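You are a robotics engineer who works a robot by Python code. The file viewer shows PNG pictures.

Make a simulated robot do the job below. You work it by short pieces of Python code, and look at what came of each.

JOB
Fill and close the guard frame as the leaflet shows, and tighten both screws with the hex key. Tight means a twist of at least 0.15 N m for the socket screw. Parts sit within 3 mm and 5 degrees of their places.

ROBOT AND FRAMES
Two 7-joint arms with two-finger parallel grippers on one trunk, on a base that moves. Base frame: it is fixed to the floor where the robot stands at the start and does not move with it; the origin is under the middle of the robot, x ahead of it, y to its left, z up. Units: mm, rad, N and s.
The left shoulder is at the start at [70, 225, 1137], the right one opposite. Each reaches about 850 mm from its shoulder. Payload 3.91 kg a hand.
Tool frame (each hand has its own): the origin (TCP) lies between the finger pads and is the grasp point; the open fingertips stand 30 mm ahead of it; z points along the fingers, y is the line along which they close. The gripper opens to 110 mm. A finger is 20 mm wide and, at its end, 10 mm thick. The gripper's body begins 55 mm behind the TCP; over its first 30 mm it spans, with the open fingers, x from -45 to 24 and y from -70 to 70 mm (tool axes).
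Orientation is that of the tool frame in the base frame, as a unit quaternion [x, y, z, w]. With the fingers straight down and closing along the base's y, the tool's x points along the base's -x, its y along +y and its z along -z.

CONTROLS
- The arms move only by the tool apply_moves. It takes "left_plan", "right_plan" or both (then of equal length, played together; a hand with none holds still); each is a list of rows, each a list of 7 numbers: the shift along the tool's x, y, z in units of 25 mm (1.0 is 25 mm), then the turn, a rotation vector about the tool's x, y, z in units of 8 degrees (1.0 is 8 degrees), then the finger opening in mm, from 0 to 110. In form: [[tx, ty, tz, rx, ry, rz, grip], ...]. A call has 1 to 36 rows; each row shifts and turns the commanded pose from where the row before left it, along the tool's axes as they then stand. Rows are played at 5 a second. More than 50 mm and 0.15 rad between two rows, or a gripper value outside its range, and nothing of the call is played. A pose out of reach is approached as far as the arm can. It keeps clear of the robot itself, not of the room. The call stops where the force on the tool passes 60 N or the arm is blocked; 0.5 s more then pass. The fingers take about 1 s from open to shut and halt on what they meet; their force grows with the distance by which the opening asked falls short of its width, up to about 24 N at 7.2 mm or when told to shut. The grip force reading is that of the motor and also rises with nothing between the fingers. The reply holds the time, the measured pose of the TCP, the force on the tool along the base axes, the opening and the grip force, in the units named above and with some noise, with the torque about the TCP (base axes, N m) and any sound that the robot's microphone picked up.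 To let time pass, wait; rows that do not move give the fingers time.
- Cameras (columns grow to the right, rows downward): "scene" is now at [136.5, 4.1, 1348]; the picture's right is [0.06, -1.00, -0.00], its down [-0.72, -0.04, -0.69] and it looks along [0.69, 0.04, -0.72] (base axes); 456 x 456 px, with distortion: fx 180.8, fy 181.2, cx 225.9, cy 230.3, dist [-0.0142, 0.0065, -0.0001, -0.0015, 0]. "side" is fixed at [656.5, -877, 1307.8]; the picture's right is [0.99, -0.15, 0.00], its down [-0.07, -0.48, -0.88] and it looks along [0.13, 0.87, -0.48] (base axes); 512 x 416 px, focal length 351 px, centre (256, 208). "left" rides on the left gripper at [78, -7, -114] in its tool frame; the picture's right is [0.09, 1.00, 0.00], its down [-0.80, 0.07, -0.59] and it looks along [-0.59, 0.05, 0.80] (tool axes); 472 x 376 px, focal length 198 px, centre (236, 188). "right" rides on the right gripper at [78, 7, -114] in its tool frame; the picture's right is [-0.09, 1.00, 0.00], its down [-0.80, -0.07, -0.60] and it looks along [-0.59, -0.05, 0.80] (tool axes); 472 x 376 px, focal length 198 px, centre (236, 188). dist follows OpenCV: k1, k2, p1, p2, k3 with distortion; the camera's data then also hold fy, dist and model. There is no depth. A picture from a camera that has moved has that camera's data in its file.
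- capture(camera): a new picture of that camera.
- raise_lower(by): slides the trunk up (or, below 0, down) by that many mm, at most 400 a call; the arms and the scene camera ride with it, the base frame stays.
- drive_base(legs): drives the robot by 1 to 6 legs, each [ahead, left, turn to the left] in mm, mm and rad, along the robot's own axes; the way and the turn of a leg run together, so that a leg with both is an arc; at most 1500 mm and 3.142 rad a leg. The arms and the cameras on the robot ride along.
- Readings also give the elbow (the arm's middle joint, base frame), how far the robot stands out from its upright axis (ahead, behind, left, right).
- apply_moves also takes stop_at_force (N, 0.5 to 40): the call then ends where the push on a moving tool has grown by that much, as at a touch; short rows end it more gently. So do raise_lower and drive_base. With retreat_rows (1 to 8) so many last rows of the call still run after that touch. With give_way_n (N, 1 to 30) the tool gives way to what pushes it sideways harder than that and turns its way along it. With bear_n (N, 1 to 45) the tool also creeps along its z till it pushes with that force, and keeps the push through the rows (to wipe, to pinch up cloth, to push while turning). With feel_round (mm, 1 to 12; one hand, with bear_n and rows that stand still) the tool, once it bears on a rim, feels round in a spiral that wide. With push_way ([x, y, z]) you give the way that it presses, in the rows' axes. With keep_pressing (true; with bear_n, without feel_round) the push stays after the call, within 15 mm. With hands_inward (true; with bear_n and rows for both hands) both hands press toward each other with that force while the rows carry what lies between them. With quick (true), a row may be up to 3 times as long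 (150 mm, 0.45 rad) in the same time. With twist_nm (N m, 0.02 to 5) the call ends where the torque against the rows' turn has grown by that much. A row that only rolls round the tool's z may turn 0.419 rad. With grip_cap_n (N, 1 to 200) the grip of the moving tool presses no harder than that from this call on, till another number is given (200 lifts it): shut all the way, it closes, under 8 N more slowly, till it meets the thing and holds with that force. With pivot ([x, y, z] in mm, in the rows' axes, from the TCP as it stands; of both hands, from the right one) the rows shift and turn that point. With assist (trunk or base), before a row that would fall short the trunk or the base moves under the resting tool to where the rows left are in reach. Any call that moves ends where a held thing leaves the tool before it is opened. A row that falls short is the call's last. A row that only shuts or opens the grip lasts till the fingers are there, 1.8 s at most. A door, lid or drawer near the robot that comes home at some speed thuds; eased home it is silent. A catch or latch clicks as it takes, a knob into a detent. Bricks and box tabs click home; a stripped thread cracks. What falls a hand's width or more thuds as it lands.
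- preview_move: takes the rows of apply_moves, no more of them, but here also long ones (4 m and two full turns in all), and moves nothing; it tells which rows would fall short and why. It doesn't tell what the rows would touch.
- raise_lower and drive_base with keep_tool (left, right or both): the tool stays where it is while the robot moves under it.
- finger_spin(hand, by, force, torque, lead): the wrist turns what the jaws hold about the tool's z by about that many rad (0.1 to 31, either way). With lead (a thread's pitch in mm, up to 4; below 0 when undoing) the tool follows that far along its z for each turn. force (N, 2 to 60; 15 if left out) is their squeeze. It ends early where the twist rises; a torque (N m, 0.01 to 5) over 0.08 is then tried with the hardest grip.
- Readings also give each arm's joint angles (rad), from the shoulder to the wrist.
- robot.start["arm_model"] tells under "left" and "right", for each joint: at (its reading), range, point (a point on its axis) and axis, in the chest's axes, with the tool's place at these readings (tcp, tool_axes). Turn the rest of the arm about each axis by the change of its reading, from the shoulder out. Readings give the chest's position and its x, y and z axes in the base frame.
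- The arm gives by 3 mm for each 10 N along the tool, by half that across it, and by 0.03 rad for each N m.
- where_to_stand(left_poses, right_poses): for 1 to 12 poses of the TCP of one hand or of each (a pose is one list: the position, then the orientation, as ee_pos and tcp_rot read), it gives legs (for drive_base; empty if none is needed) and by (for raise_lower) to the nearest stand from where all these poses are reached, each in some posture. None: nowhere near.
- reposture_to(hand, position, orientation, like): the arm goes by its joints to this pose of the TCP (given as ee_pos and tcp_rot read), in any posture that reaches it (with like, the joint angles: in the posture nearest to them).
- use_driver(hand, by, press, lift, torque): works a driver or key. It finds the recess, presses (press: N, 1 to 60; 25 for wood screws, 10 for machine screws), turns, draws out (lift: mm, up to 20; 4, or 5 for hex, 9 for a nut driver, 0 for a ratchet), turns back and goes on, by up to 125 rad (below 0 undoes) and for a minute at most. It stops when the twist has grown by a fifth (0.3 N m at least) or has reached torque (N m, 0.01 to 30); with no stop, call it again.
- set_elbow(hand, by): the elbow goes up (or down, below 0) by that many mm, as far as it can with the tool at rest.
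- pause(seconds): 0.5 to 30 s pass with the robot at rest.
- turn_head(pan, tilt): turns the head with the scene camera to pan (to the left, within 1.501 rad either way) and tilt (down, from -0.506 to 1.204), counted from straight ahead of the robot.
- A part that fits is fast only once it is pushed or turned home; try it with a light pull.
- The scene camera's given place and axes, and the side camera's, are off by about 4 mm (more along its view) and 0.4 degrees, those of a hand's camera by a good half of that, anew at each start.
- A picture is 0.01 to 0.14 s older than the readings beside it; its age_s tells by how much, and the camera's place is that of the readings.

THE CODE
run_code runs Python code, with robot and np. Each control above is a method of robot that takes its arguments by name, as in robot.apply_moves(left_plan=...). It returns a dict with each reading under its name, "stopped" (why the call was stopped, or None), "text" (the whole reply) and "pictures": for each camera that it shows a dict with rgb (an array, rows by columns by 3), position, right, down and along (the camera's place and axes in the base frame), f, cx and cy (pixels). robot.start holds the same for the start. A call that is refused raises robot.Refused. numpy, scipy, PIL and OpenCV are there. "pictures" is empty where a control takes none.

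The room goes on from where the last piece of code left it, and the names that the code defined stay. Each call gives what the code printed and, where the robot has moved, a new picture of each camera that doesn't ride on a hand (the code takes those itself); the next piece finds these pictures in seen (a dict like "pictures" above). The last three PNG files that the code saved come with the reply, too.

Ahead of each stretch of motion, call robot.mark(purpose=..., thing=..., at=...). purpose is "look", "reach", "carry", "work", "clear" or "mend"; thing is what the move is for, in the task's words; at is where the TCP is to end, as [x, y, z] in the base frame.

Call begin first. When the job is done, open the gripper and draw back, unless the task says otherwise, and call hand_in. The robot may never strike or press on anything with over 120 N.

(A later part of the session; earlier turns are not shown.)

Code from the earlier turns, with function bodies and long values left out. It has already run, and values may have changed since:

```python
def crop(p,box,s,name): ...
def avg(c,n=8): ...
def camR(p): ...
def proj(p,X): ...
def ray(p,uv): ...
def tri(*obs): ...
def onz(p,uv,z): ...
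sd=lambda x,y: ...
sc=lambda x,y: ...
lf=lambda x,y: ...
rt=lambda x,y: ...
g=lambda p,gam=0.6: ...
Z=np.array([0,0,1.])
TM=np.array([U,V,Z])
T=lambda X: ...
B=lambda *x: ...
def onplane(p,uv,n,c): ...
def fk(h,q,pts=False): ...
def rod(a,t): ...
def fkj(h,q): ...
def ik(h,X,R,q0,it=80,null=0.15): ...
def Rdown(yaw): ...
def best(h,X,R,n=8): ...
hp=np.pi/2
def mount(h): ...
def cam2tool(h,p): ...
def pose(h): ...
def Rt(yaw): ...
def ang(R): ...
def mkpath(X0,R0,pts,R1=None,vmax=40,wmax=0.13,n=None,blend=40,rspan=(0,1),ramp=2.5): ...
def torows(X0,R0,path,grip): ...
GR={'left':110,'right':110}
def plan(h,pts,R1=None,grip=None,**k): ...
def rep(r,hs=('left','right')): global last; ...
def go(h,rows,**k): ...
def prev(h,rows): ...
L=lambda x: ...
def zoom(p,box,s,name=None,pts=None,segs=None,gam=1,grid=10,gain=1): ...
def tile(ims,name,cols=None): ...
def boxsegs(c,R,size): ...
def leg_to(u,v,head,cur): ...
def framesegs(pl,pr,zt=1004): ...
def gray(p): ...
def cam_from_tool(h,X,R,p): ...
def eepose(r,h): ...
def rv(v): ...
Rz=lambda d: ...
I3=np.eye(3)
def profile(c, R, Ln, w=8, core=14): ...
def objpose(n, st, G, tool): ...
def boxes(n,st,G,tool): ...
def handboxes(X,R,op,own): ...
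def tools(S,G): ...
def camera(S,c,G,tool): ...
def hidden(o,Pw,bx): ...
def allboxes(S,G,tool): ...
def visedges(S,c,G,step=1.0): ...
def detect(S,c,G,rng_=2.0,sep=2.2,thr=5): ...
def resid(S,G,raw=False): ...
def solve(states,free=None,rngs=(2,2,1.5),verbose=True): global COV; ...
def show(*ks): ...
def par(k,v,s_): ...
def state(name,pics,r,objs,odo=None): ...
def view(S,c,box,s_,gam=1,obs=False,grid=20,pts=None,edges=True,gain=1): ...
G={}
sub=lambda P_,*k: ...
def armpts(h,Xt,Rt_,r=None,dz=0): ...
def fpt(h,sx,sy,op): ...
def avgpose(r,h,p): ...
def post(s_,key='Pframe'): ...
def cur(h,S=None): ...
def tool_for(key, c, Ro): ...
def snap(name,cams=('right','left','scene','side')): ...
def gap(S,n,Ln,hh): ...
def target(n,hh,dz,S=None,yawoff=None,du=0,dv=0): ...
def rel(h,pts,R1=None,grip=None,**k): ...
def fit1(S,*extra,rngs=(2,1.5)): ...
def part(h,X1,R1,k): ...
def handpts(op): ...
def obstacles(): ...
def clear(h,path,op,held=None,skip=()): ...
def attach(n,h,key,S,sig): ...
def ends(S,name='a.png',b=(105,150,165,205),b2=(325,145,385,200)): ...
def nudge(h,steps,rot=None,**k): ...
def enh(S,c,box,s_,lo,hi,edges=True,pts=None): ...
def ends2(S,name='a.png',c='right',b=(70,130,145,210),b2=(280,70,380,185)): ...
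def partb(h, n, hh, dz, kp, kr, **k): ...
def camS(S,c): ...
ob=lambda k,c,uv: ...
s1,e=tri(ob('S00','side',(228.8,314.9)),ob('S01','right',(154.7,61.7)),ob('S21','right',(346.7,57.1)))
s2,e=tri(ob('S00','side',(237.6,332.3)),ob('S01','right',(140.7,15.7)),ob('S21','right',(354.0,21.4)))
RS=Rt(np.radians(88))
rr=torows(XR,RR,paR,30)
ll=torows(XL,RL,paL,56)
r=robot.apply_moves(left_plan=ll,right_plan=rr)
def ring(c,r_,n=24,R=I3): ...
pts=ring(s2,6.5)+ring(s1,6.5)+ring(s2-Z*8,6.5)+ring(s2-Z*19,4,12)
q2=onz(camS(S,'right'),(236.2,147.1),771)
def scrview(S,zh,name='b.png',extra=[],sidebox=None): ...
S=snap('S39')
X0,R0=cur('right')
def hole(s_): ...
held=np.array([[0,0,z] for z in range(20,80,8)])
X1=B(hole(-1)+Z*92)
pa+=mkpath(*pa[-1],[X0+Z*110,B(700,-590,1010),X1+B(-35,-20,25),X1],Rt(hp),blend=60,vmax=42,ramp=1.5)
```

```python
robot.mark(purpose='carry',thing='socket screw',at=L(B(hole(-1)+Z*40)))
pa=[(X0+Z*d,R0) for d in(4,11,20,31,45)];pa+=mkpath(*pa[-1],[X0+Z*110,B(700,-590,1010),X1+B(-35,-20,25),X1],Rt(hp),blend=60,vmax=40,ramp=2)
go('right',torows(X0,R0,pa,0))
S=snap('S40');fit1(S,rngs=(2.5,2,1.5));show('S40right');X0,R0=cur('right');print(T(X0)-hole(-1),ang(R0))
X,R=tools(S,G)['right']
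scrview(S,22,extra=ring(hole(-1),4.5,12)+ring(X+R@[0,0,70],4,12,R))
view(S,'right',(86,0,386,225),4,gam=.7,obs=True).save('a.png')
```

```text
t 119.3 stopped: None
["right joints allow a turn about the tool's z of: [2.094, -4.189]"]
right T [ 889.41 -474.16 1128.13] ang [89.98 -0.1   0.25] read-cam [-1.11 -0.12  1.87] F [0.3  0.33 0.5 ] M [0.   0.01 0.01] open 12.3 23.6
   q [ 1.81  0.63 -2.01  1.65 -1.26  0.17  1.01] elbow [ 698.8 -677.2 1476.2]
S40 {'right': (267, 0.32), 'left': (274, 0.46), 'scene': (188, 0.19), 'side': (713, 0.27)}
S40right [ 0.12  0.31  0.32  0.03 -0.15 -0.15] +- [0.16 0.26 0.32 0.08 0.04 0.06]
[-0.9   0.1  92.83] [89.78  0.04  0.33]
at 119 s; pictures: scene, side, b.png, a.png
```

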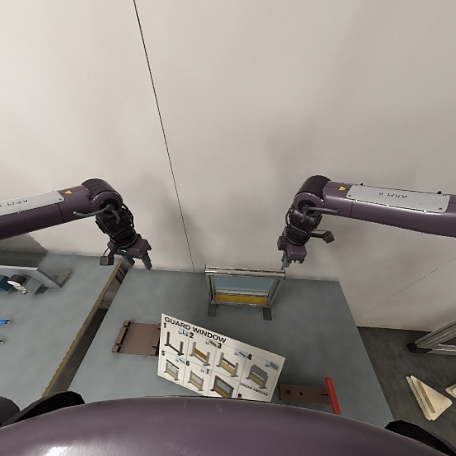

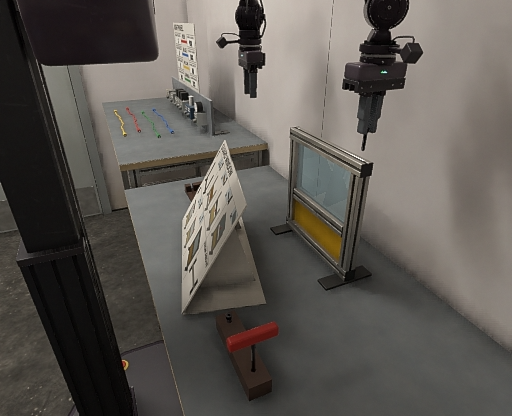

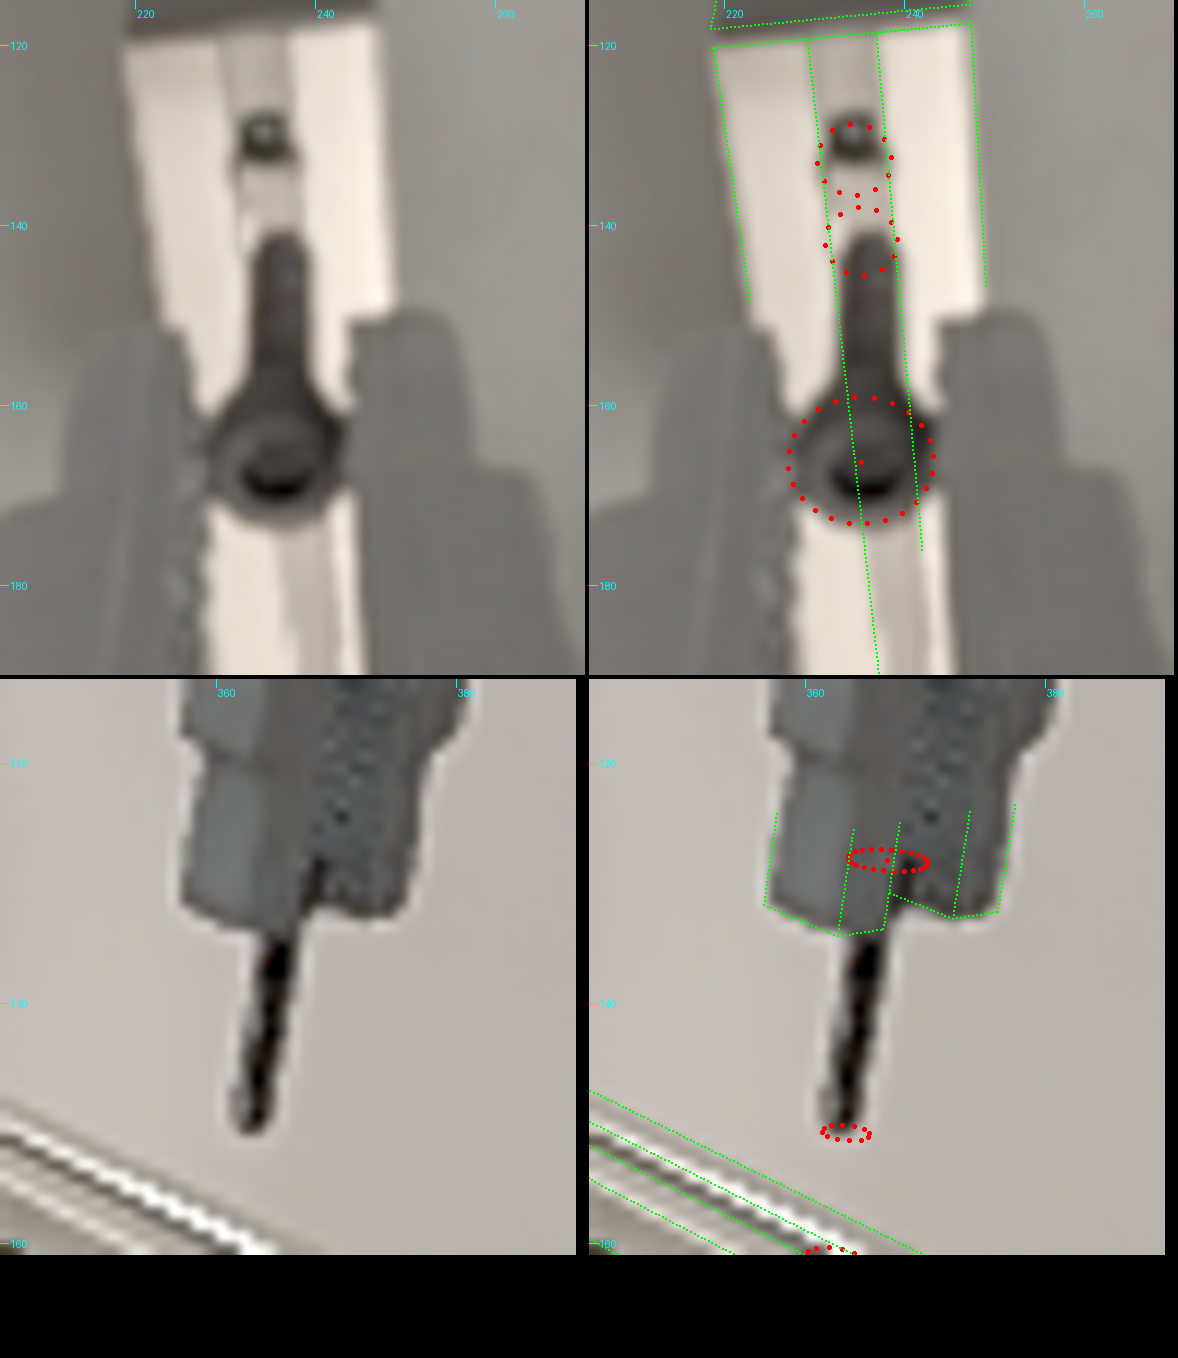

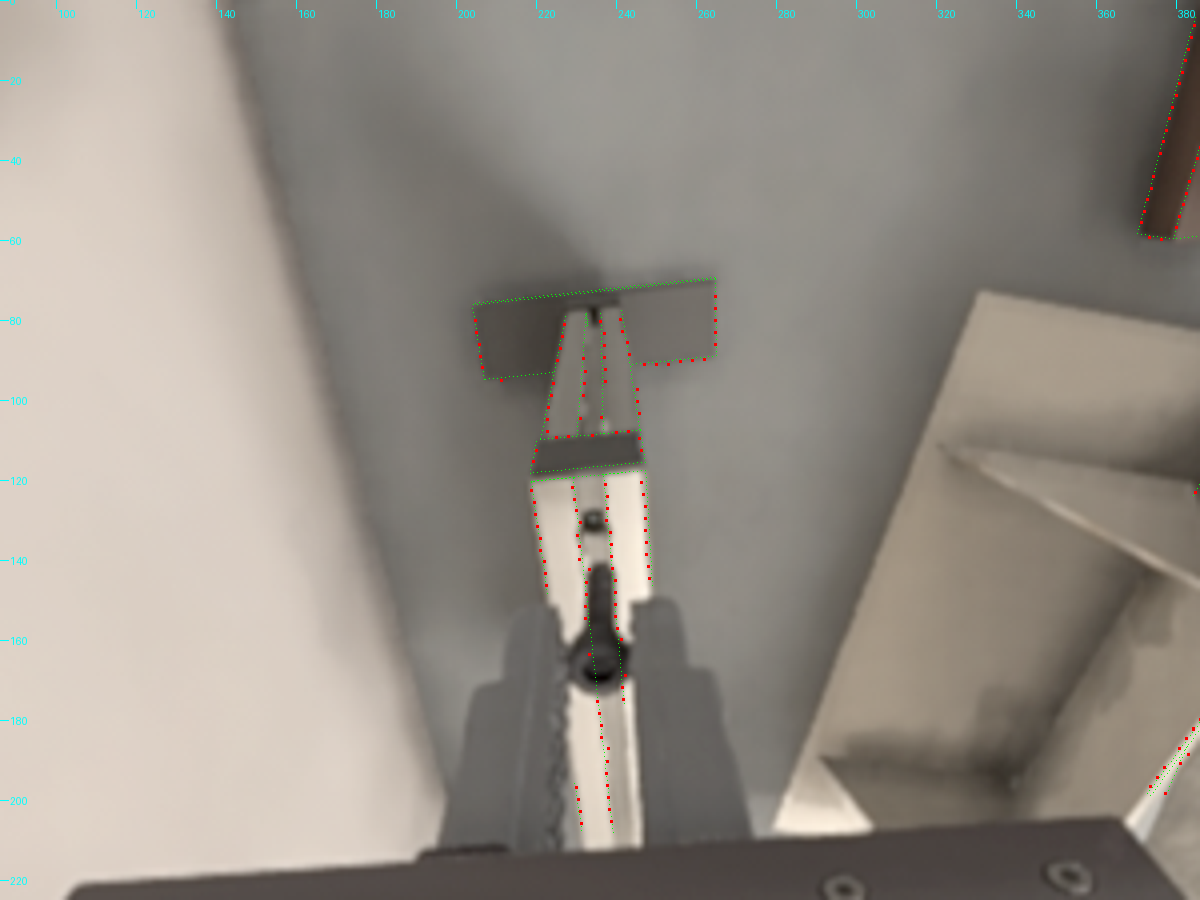

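```python
tip,e=tri(ob('S40','right',(236.3,143.2)),ob('S40','side',(362.8,150.4)));print(tip-hole(-1),e,'in tool',R.T@(tip-X))
hs=onz(camS(S,'right'),(234.4,130.3),hole(-1)[2]-7.5);print('hole seen',hs-hole(-1),'post',post(-1)(G)-hole(-1))
print('head',R.T@(onz(camS(S,'right'),(235.8,166.9),X[2]-21.5)-X))
# shank centre line in the side view
def darkline(p,rows_,x0,w=4):
    g_=p['rgb'].astype(float)@[.3,.59,.11];o=[]
    for y in rows_:
        xc=int(round(x0(y)));seg=g_[y,xc-w:xc+w+1];bg=(seg[0]+seg[-1])/2;wt=np.clip((bg-seg)/(bg*.4),0,1)
        o.append(((wt*(np.arange(xc-w,xc+w+1)+.5)).sum()/wt.sum(),y+.5,wt.sum()))
    return np.array(o)
dl=darkline(S['pics']['side'],range(135,151),lambda y:365-(y-135)*.16)
p=camS(S,'side')
for x,y,w in dl[::2]: print(x.round(2),y,w.round(1),R.T@(onplane(p,(x,y),R[:,1],R[:,1]@(X+R[:,1]*.5))-X))
```

```text
[-1.75  1.65 23.55] [-0.01 -0.01 -0.02 -0.01] in tool [-1.14  0.91 69.28]
hole seen [ 0.12 -0.   -7.5 ] post [ -0.13   0.37 -29.81]
head [-0.23  0.42 21.5 ]
365.18 135.5 4.0 [-1.21  0.5  37.53]
365.15 137.5 4.1 [-0.39  0.5  41.5 ]
365.03 139.5 4.0 [ 0.16  0.5  45.55]
364.21 141.5 3.7 [-1.37  0.5  50.25]
364.13 143.5 4.1 [-0.69  0.5  54.31]
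363.87 145.5 3.6 [-0.57  0.5  58.56]
363.1 147.5 4.1 [-1.97  0.5  63.32]
363.13 149.5 4.1 [-0.95  0.5  67.34]
at 119 s; pictures: none, as the robot has not moved
```

```python
TIP=np.array([-1.0,0.85,69.3])
nudge('right',[(1.0,-.8,-6),(1.7,-1.3,-14),(1.7,-1.3,-20)])
S=snap('S41');fit1(S);X,R=tools(S,G)['right'];print(X+R@TIP-hole(-1),ang(TM.T@R))
scrview(S,22,extra=ring(hole(-1)-Z*7.5,3.5,12)+ring(X+R@TIP,3,12,R))
```

```text
t 120.3 stopped: None
["right joints allow a turn about the tool's z of: [2.094, -4.189]"]
right T [ 892.04 -475.12 1110.97] ang [89.97  0.03  0.2 ] read-cam [ 0.52  0.5  -0.37] F [ 0.18 -0.47 -0.8 ] M [-0.01 -0.01  0.  ] open 12.3 24.1
   q [ 1.78  0.62 -2.02  1.62 -1.23  0.15  0.99] elbow [ 698.46 -676.17 1466.8 ]
S41 {'right': (263, 0.31), 'left': (267, 0.5), 'scene': (193, 0.18), 'side': (712, 0.27)}
[1.09 0.52 5.35] [89.82  0.12  0.31]
at 120 s; pictures: scene, side, b.png
```

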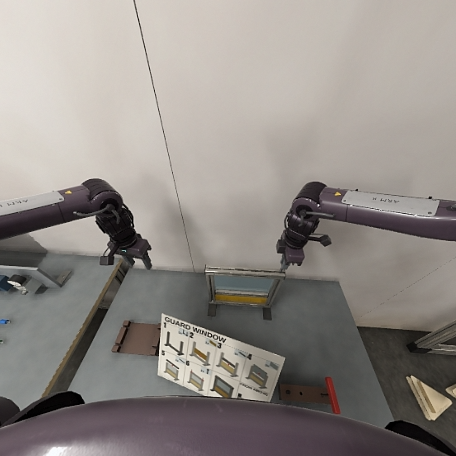

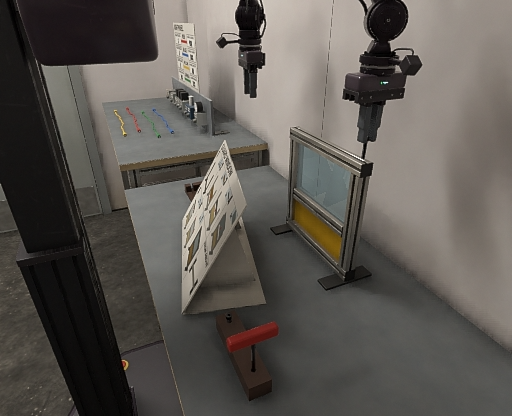

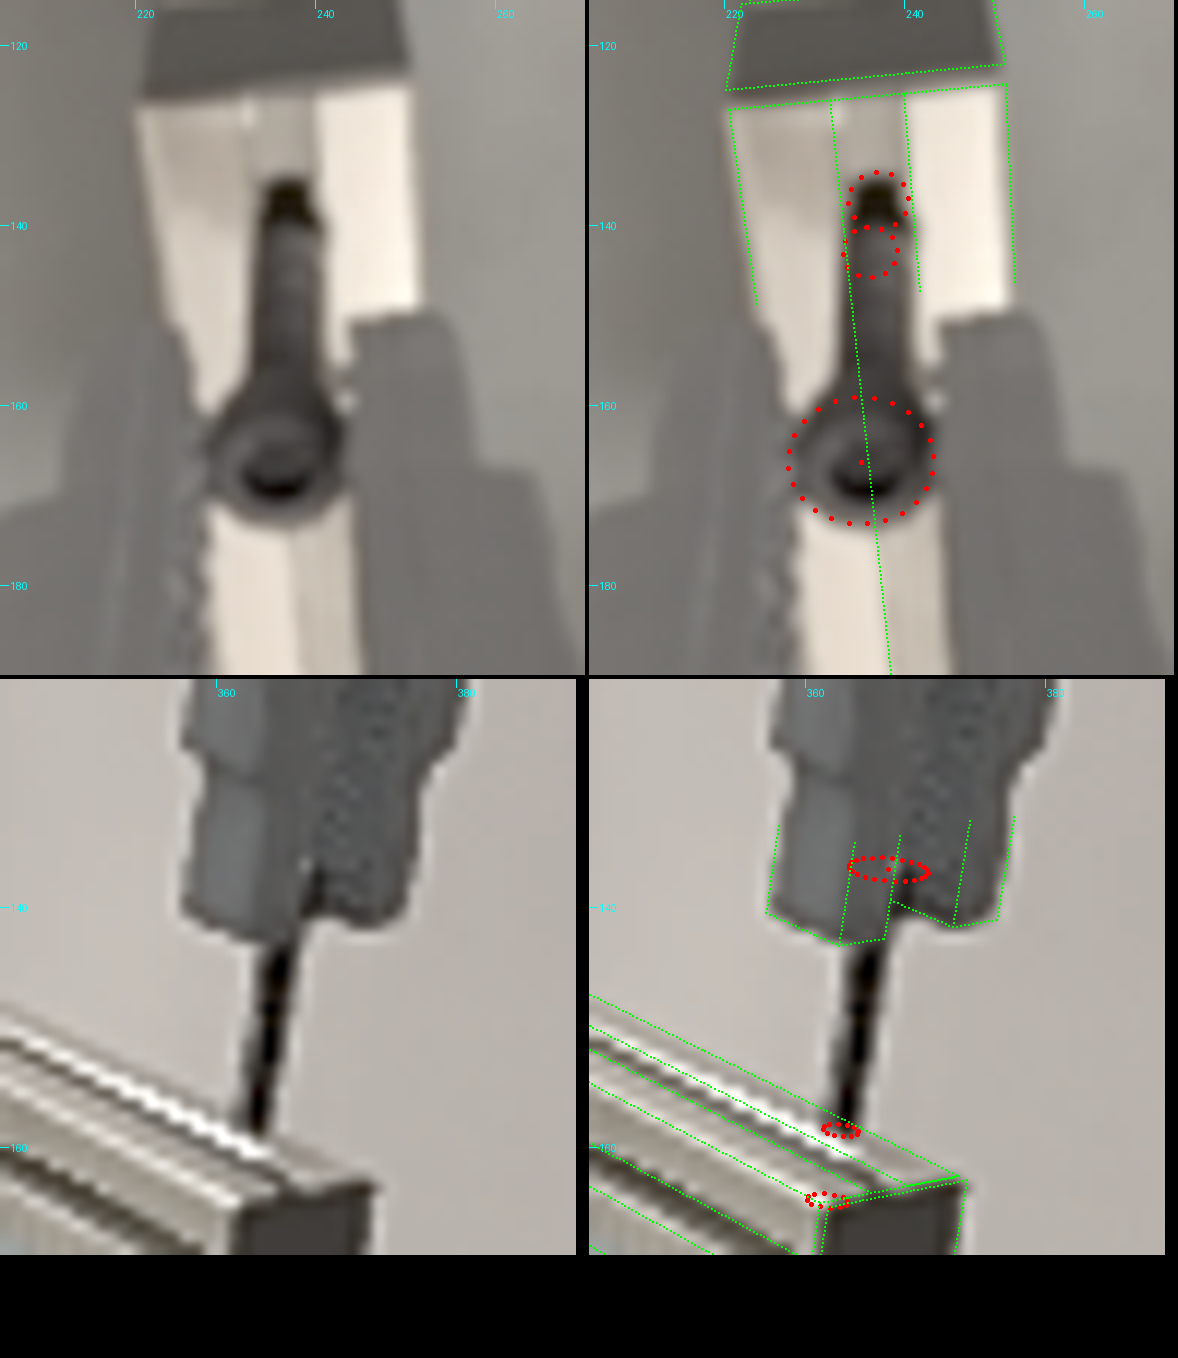

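```python
nudge('right',[(-.85,-.4,-d) for d in(2,5,8,11,13,15,18,21)],stop_at_force=3)
S=snap('S42');fit1(S);X,R=tools(S,G)['right'];print(X+R@TIP-hole(-1),ang(TM.T@R))
scrview(S,22,extra=ring(hole(-1)-Z*7.5,3.5,12))
```

```text
t 122.4 stopped: None
["right joints allow a turn about the tool's z of: [2.094, -4.189]"]
right T [ 889.15 -476.82 1086.85] ang [89.94  0.01  0.25] read-cam [-0.76  1.37  0.05] F [0.34 0.11 0.2 ] M [ 0.03 -0.03  0.02] open 12.3 24.5
   q [ 1.73  0.62 -2.03  1.61 -1.19  0.12  0.99] elbow [ 701.05 -676.57 1455.1 ]
S42 {'right': (269, 0.33), 'left': (267, 0.49), 'scene': (192, 0.18), 'side': (713, 0.27)}
[ -1.31  -0.7  -18.48] [89.83  0.08  0.29]
at 122 s; pictures: scene, side, b.png
```

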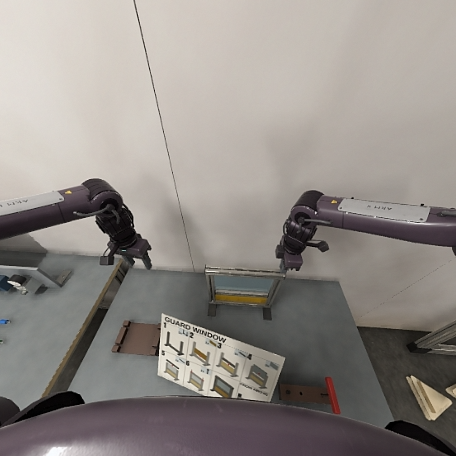

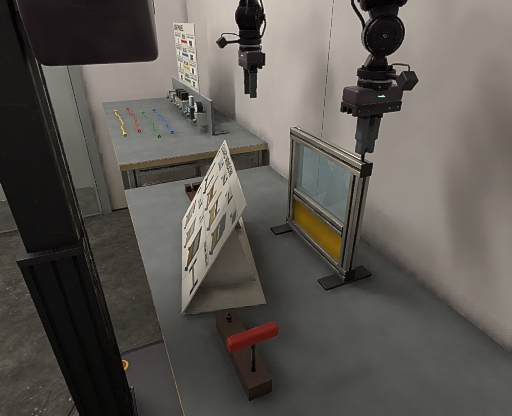

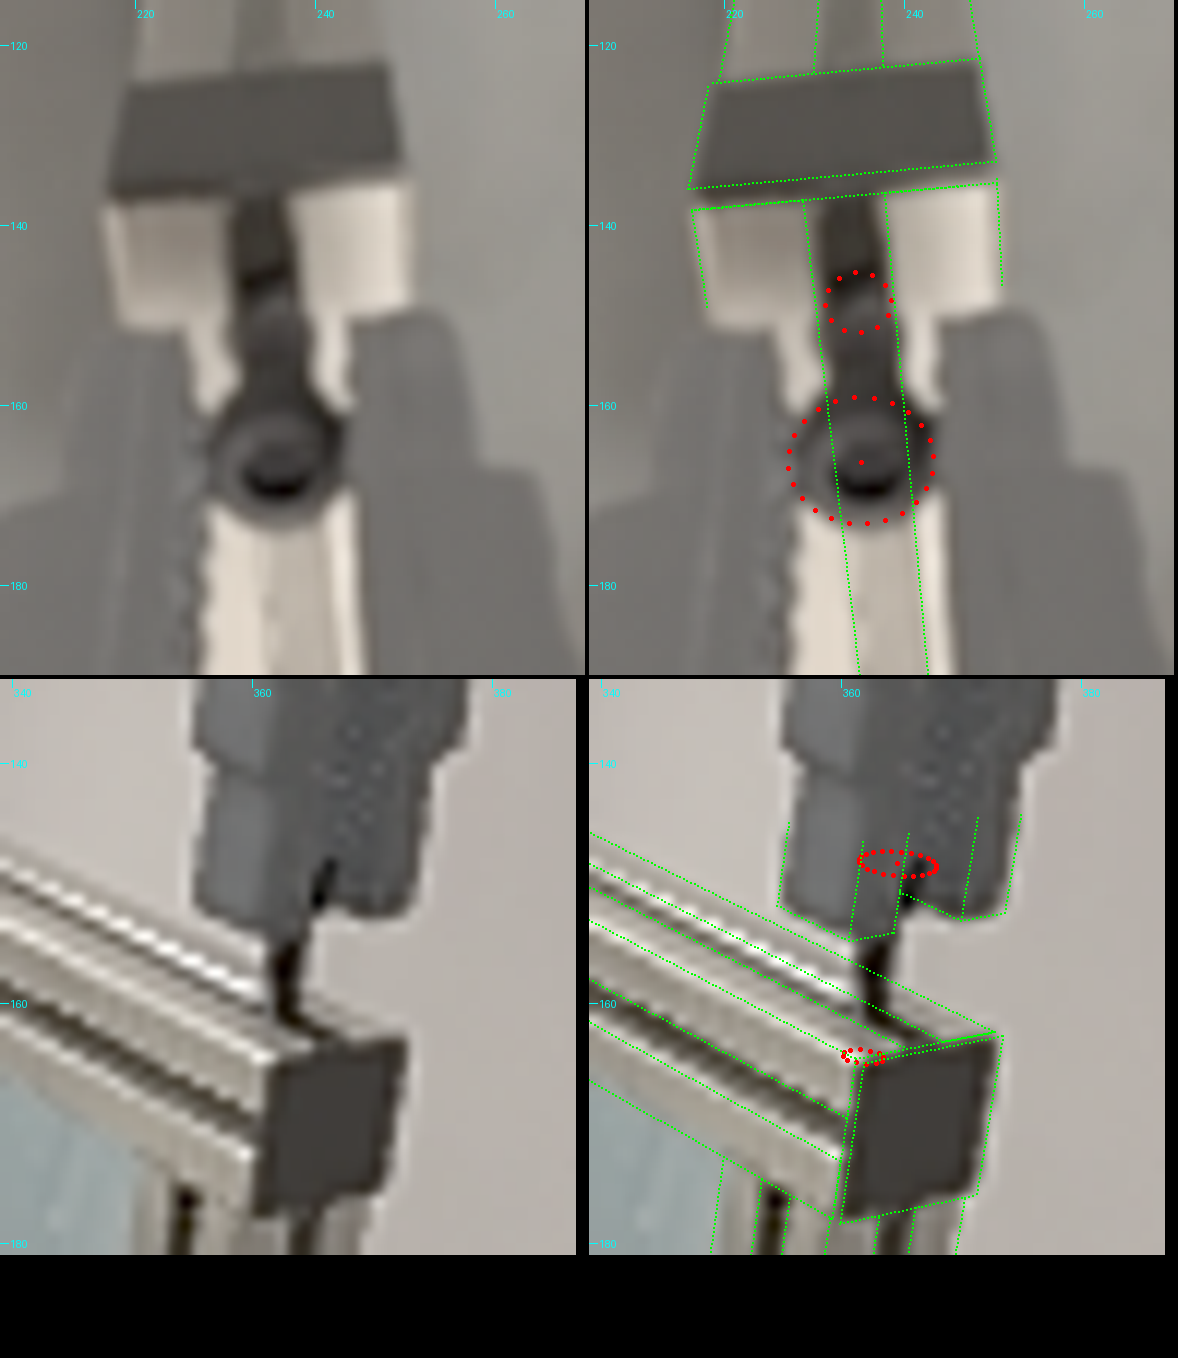

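```python
nudge('right',[(.9,.9,-d) for d in(2,5,8,10,11.5,13,14.5,16,17.5,19)],stop_at_force=3.5)
S=snap('S43');fit1(S);X,R=tools(S,G)['right'];print(X+R@TIP-hole(-1),ang(TM.T@R))
scrview(S,22,extra=ring(hole(-1)-Z*7.5,3.5,12))
```

```text
t 124.7 stopped: stopped in row 9 (right hand): the force on the tool changed by as much as was asked; the commanded pose now lies on the row's line, as far along as the tool got
["right joints allow a turn about the tool's z of: [2.094, -4.189]", "stopped in row 9 (right hand): the force on the tool changed by as much as was asked; the commanded pose now lies on the row's line, as far along as the tool got"]
right T [ 889.81 -476.02 1074.15] ang [90.1 -0.2  0.2] read-cam [ 1.91  0.59 -0.35] F [-3.02 -0.42  2.  ] M [-0.05  0.07 -0.01] open 12.3 24.2
   q [ 1.7   0.6  -2.04  1.57 -1.17  0.11  0.97] elbow [ 706.98 -671.56 1448.5 ]
S43 {'right': (242, 0.32), 'left': (262, 0.5), 'scene': (192, 0.17), 'side': (714, 0.26)}
[ -0.5   -0.45 -31.98] [89.87 -0.04  0.29]
at 125 s; pictures: scene, side, b.png
```

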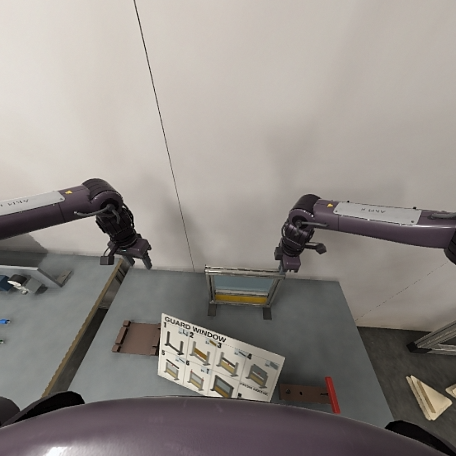

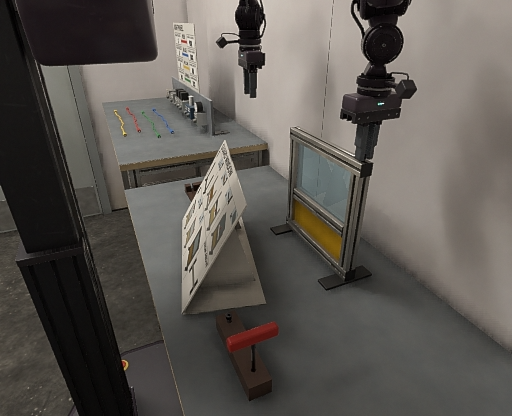

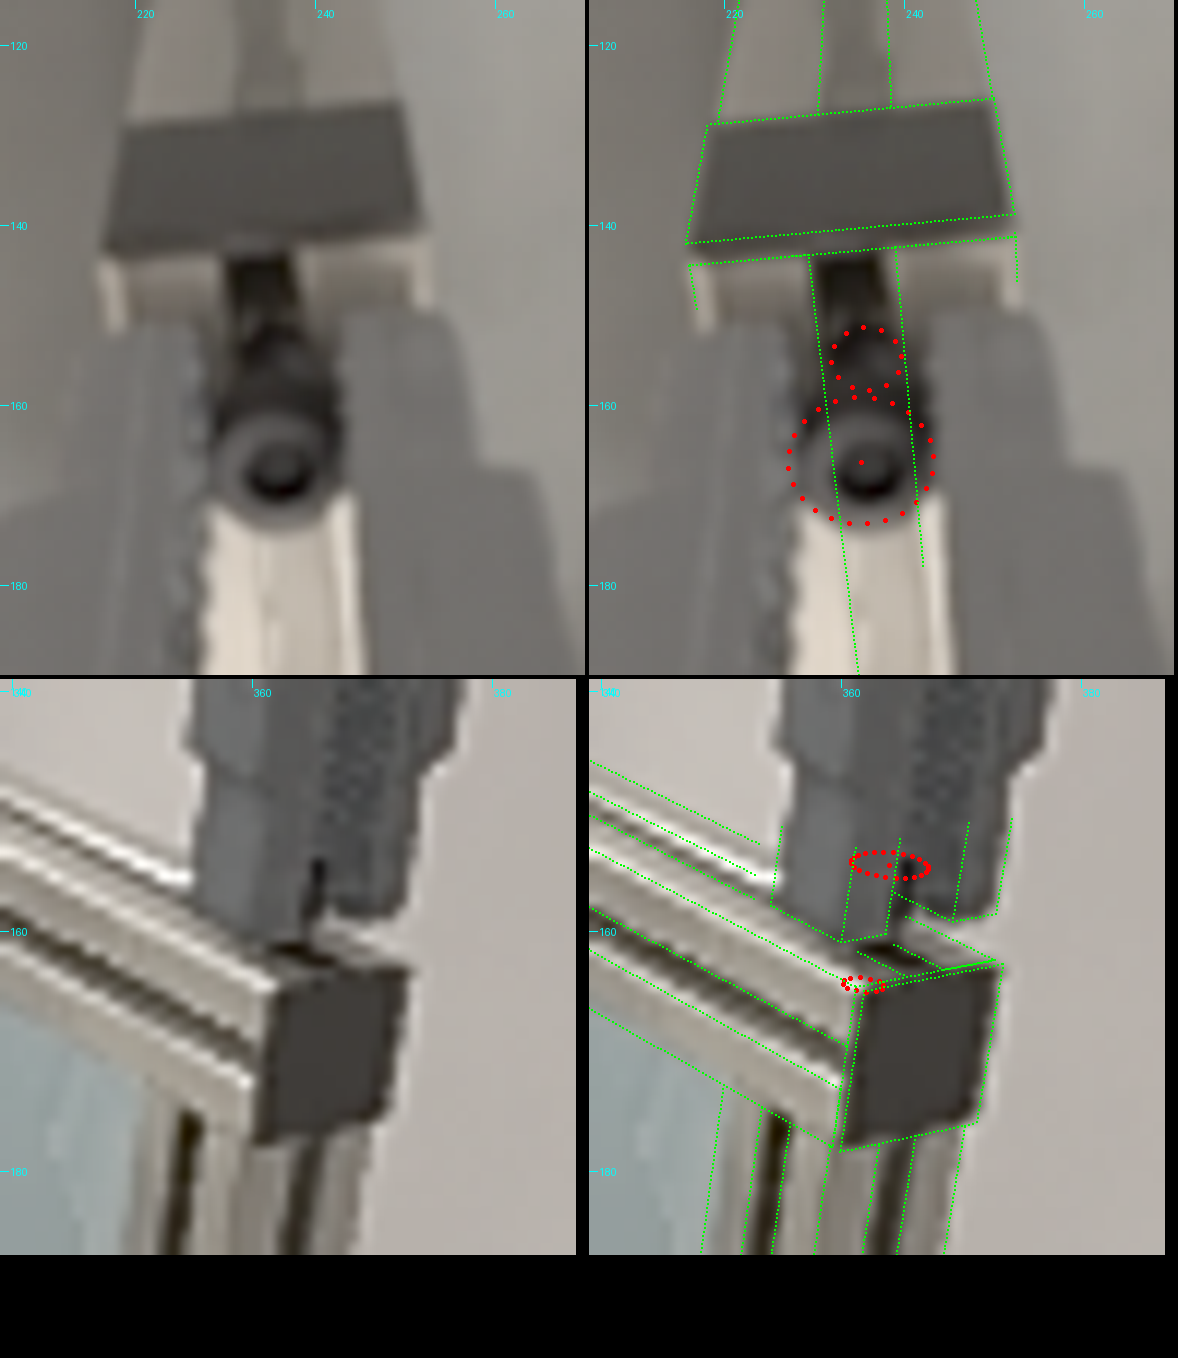

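```python
robot.mark(purpose='work',thing='socket screw',at=L(cur('right')[0]-Z*2))
nudge('right',[(-.6,.2,0)])
r=robot.finger_spin(hand='right',by=12.6,lead=1.0,force=15);rep(r,('right',));GR['right']=r['right_opening']
S=snap('S44');fit1(S,rngs=(2.5,2,1.5));X,R=tools(S,G)['right'];print(X-hole(-1),ang(TM.T@R))
scrview(S,22,extra=ring(hole(-1)-Z*7.5,3.5,12))
```

```text
t 125.1 stopped: None
["right joints allow a turn about the tool's z of: [2.094, -4.189]"]
right T [ 889.78 -476.03 1074.14] ang [90.1  -0.21  0.19] read-cam [ 1.94  0.6  -0.34] F [-2.54  0.18 -0.9 ] M [-0.04  0.02 -0.02] open 12.3 24.3
   q [ 1.7   0.6  -2.04  1.57 -1.17  0.11  0.97] elbow [ 706.98 -671.56 1448.5 ]
t 157.4 stopped: None
['fingers rolled: 12.601', 'strokes: 6']
right T [ 891.23 -473.17 1070.81] ang [88.2   0.11 -0.3 ] read-cam [ 0.55 -0.51 -0.31] F [-0.2  -0.36 -0.1 ] M [ 0.01 -0.03  0.02] open 21.1 0.1
   q [ 1.36  0.65 -1.54  1.5  -1.46 -0.17  0.87] elbow [ 693.12 -683.52 1370.9 ]
S44 {'right': (245, 0.34), 'left': (264, 0.42), 'scene': (188, 0.16), 'side': (712, 0.29)}
[ 0.38  0.64 34.44] [88.17  0.14 -0.27]
at 157 s; pictures: scene, side, b.png
```

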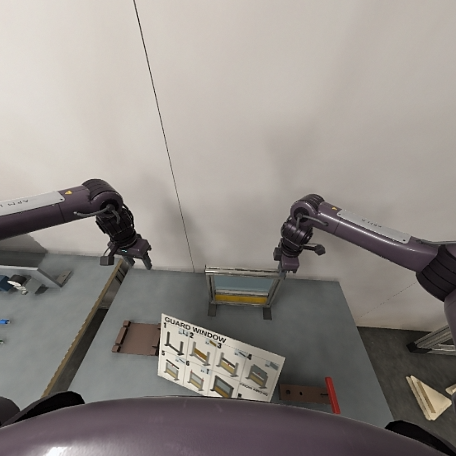

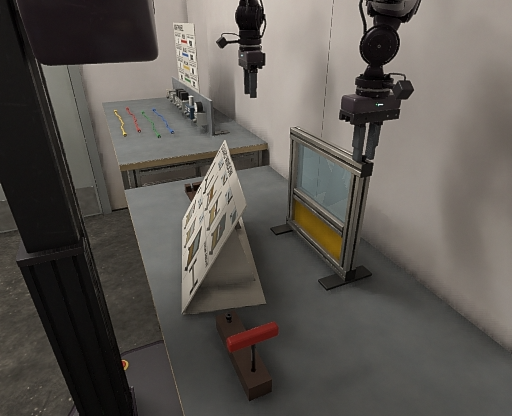

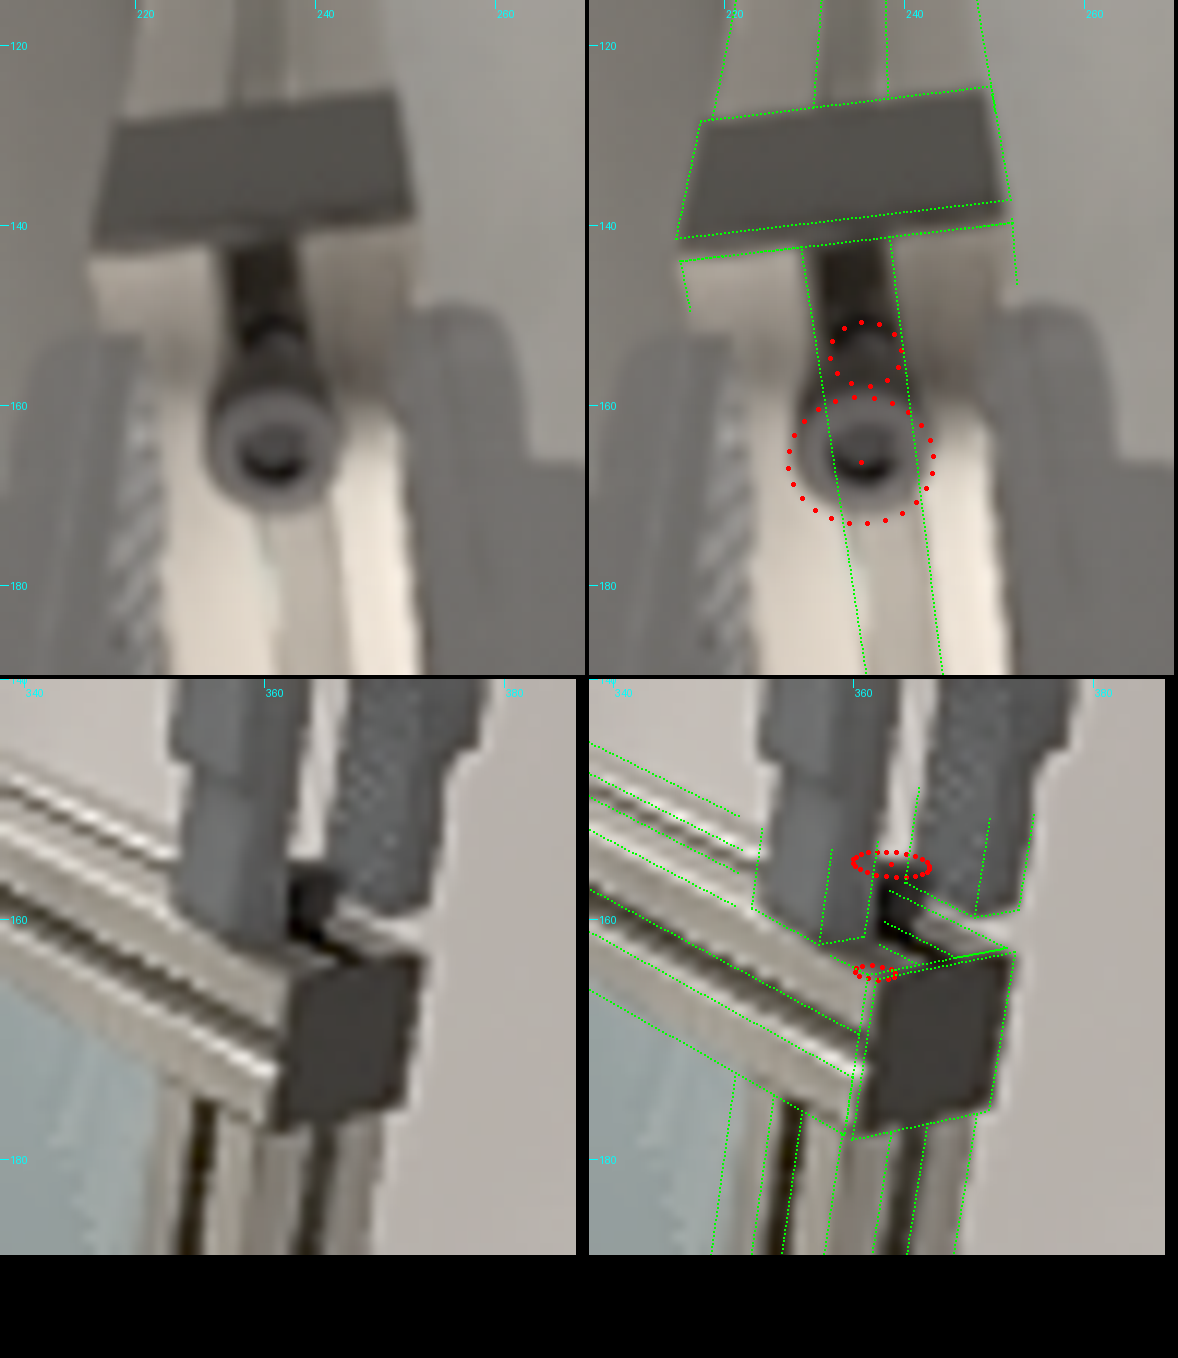

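```python
X0,R0=cur('right');RS1=Rt(np.radians(75));q1=np.array([561.8,-518.4,771])
pa=mkpath(X0,R0,[X0+Z*40,B(730,-560,1040),B(q1+[5,-35,130]),B(q1+[0,-3,48])],RS1,blend=50,vmax=38,rspan=(.15,.8))
print(len(pa));clear('right',pa,30);clear('right',pa[2:],30);t=robot.preview_move(right_plan=torows(X0,R0,pa,30))['text'];print(t)
if 'every row' in t:
    robot.mark(purpose='reach',thing='second socket screw',at=L(B(q1+Z*22)))
    go('right',torows(X0,R0,pa,30))
    S=snap('S45');fit1(S,'PtopF',rngs=(3,2,1.5));print(T(cur('right')[0]),ang(cur('right')[1]));gap(S,'top',270,30)
    pts=ring(q1,6.5)
    tile([view(S,'right',(200,110,275,190),8,gam=.6,edges=False),view(S,'right',(200,110,275,190),8,gam=.6,pts=pts),view(S,'side',(345,140,385,180),15,gam=.6,pts=ring(hole(-1)+Z*12.7,6.3)),view(S,'right',(86,0,386,240),2,gam=.6)],'b.png',2)
```

```text
16
hand {'postR': (45, 0), 'leaf': (22, 15), 'wall': (90, 0), 'key': (64, 12), 'yel': (16, 0)} arm {'leaf': 77, 'wall': 105} q [ 0.57  1.   -1.84  1.84 -0.45 -0.72  0.73] 0.02
hand {'postR': (51, 1), 'leaf': (22, 13), 'key': (64, 10), 'yel': (24, 0)} arm {'leaf': 77} q [ 0.55  1.01 -1.81  1.84 -0.46 -0.72  0.72] 0.01
every row is in reach
t 161.1 stopped: None
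["right joints allow a turn about the tool's z of: [4.538, -4.189]"]
right T [ 562.41 -522.37  819.96] ang [75.29  0.1  -0.14] read-cam [-0.93  0.83 -0.96] F [0.56 0.16 0.2 ] M [-0.03  0.02  0.02] open 30.0 0.0
   q [ 0.81  0.93 -2.14  1.85 -0.41 -0.69  0.87] elbow [ 580.25 -747.65 1283.6 ]
S45 {'right': (154, 0.21), 'left': (266, 0.44), 'scene': (184, 0.18), 'side': (567, 0.29)}
[ 561.67 -522.88  818.63] [75.12 -0.07 -0.28]
ends rel. frame top centre: L [ -0.31 134.89  -0.12] R [   1.03 -135.1    -0.02] lean [-0.06  0.02]
at 161 s; pictures: scene, side, b.png
```

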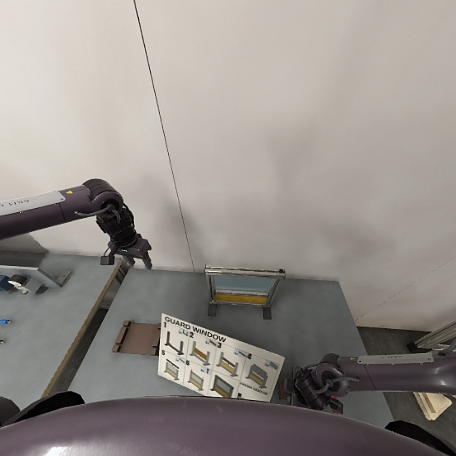

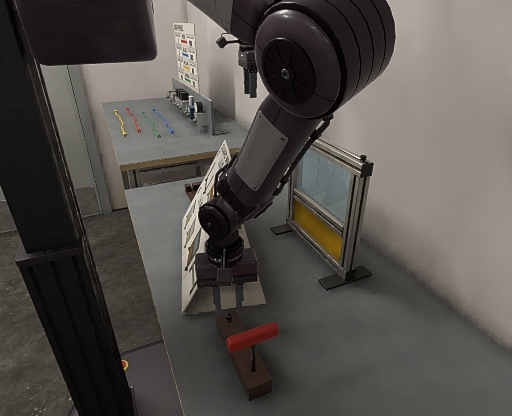

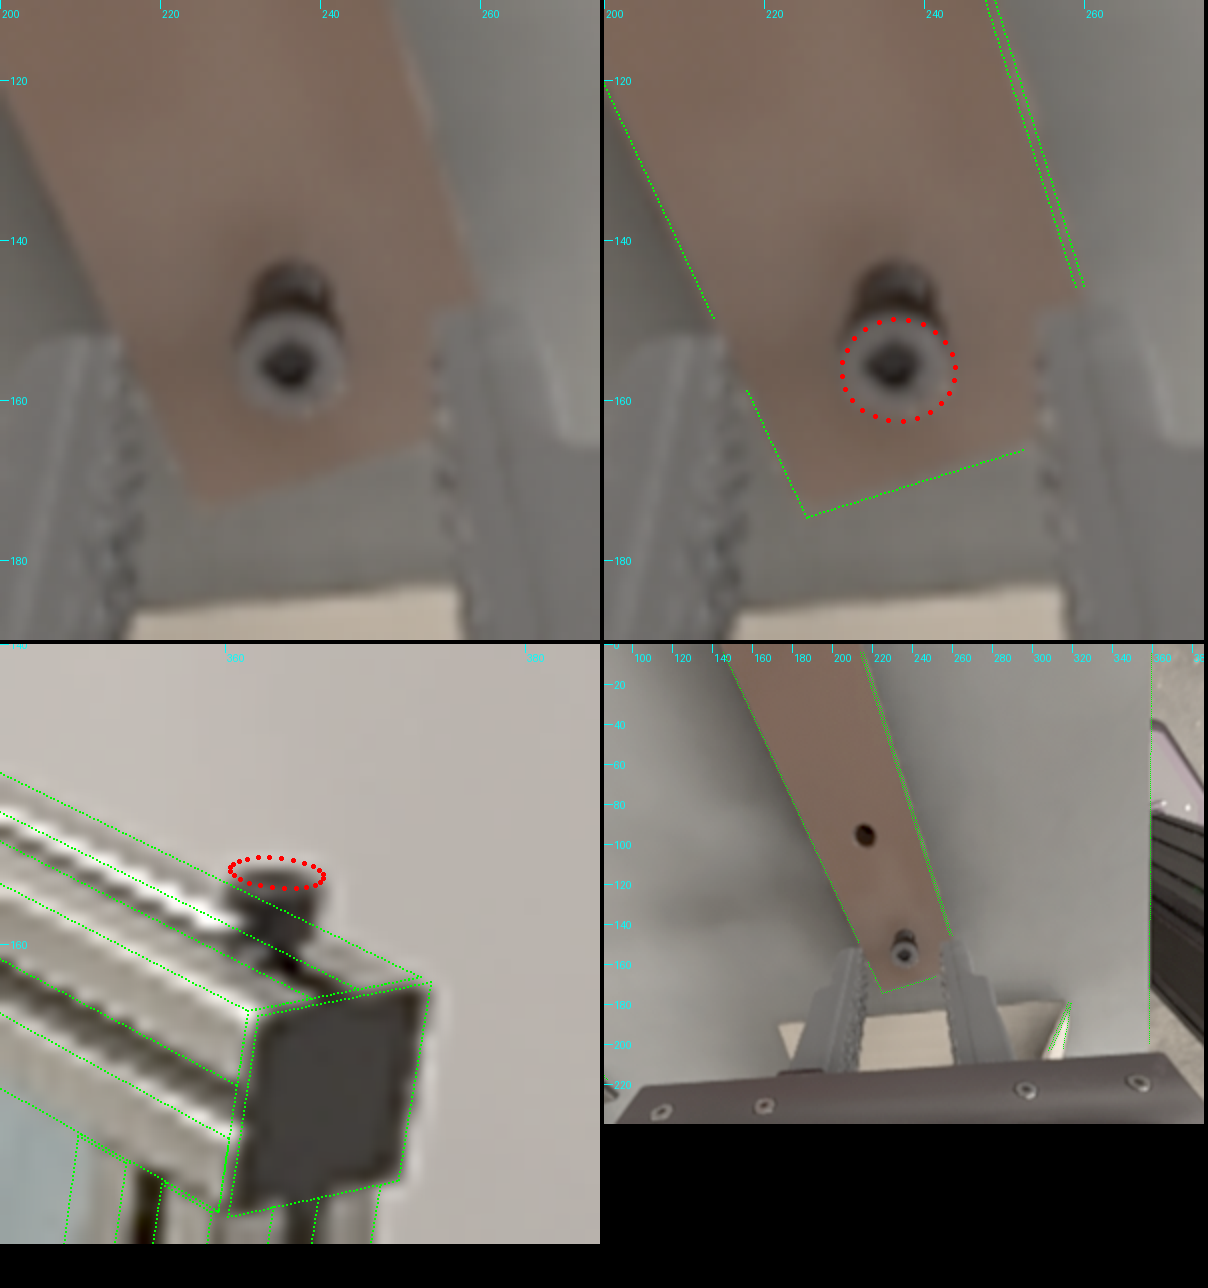

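```python
q1=onz(camS(S,'right'),(236.4,155.6),771);print(q1)
go('right',rel('right',[B(q1+Z*36),B(q1+Z*22.5)],RS1,30,n=4,blend=8))
S=snap('S46');fit1(S);print(T(cur('right')[0]),ang(cur('right')[1]));scrview(S,T(cur('right')[0])[2]-771)
```

```text
[ 561.88 -519.37  771.  ]
t 162.4 stopped: None
["right joints allow a turn about the tool's z of: [4.538, -4.189]"]
right T [ 561.49 -519.59  793.75] ang [75.27  0.03  0.26] read-cam [-0.87  0.25 -0.65] F [-0.86 -0.49 -0.3 ] M [ 0.01 -0.    0.  ] open 30.0 0.0
   q [ 0.76  0.87 -2.14  1.75 -0.36 -0.65  0.85] elbow [ 582.95 -737.4  1266.9 ]
S46 {'right': (138, 0.1), 'left': (269, 0.42), 'scene': (182, 0.17), 'side': (566, 0.28)}
[ 561.21 -519.59  793.56] [75.18  0.05  0.21]
at 162 s; pictures: scene, side, b.png
```

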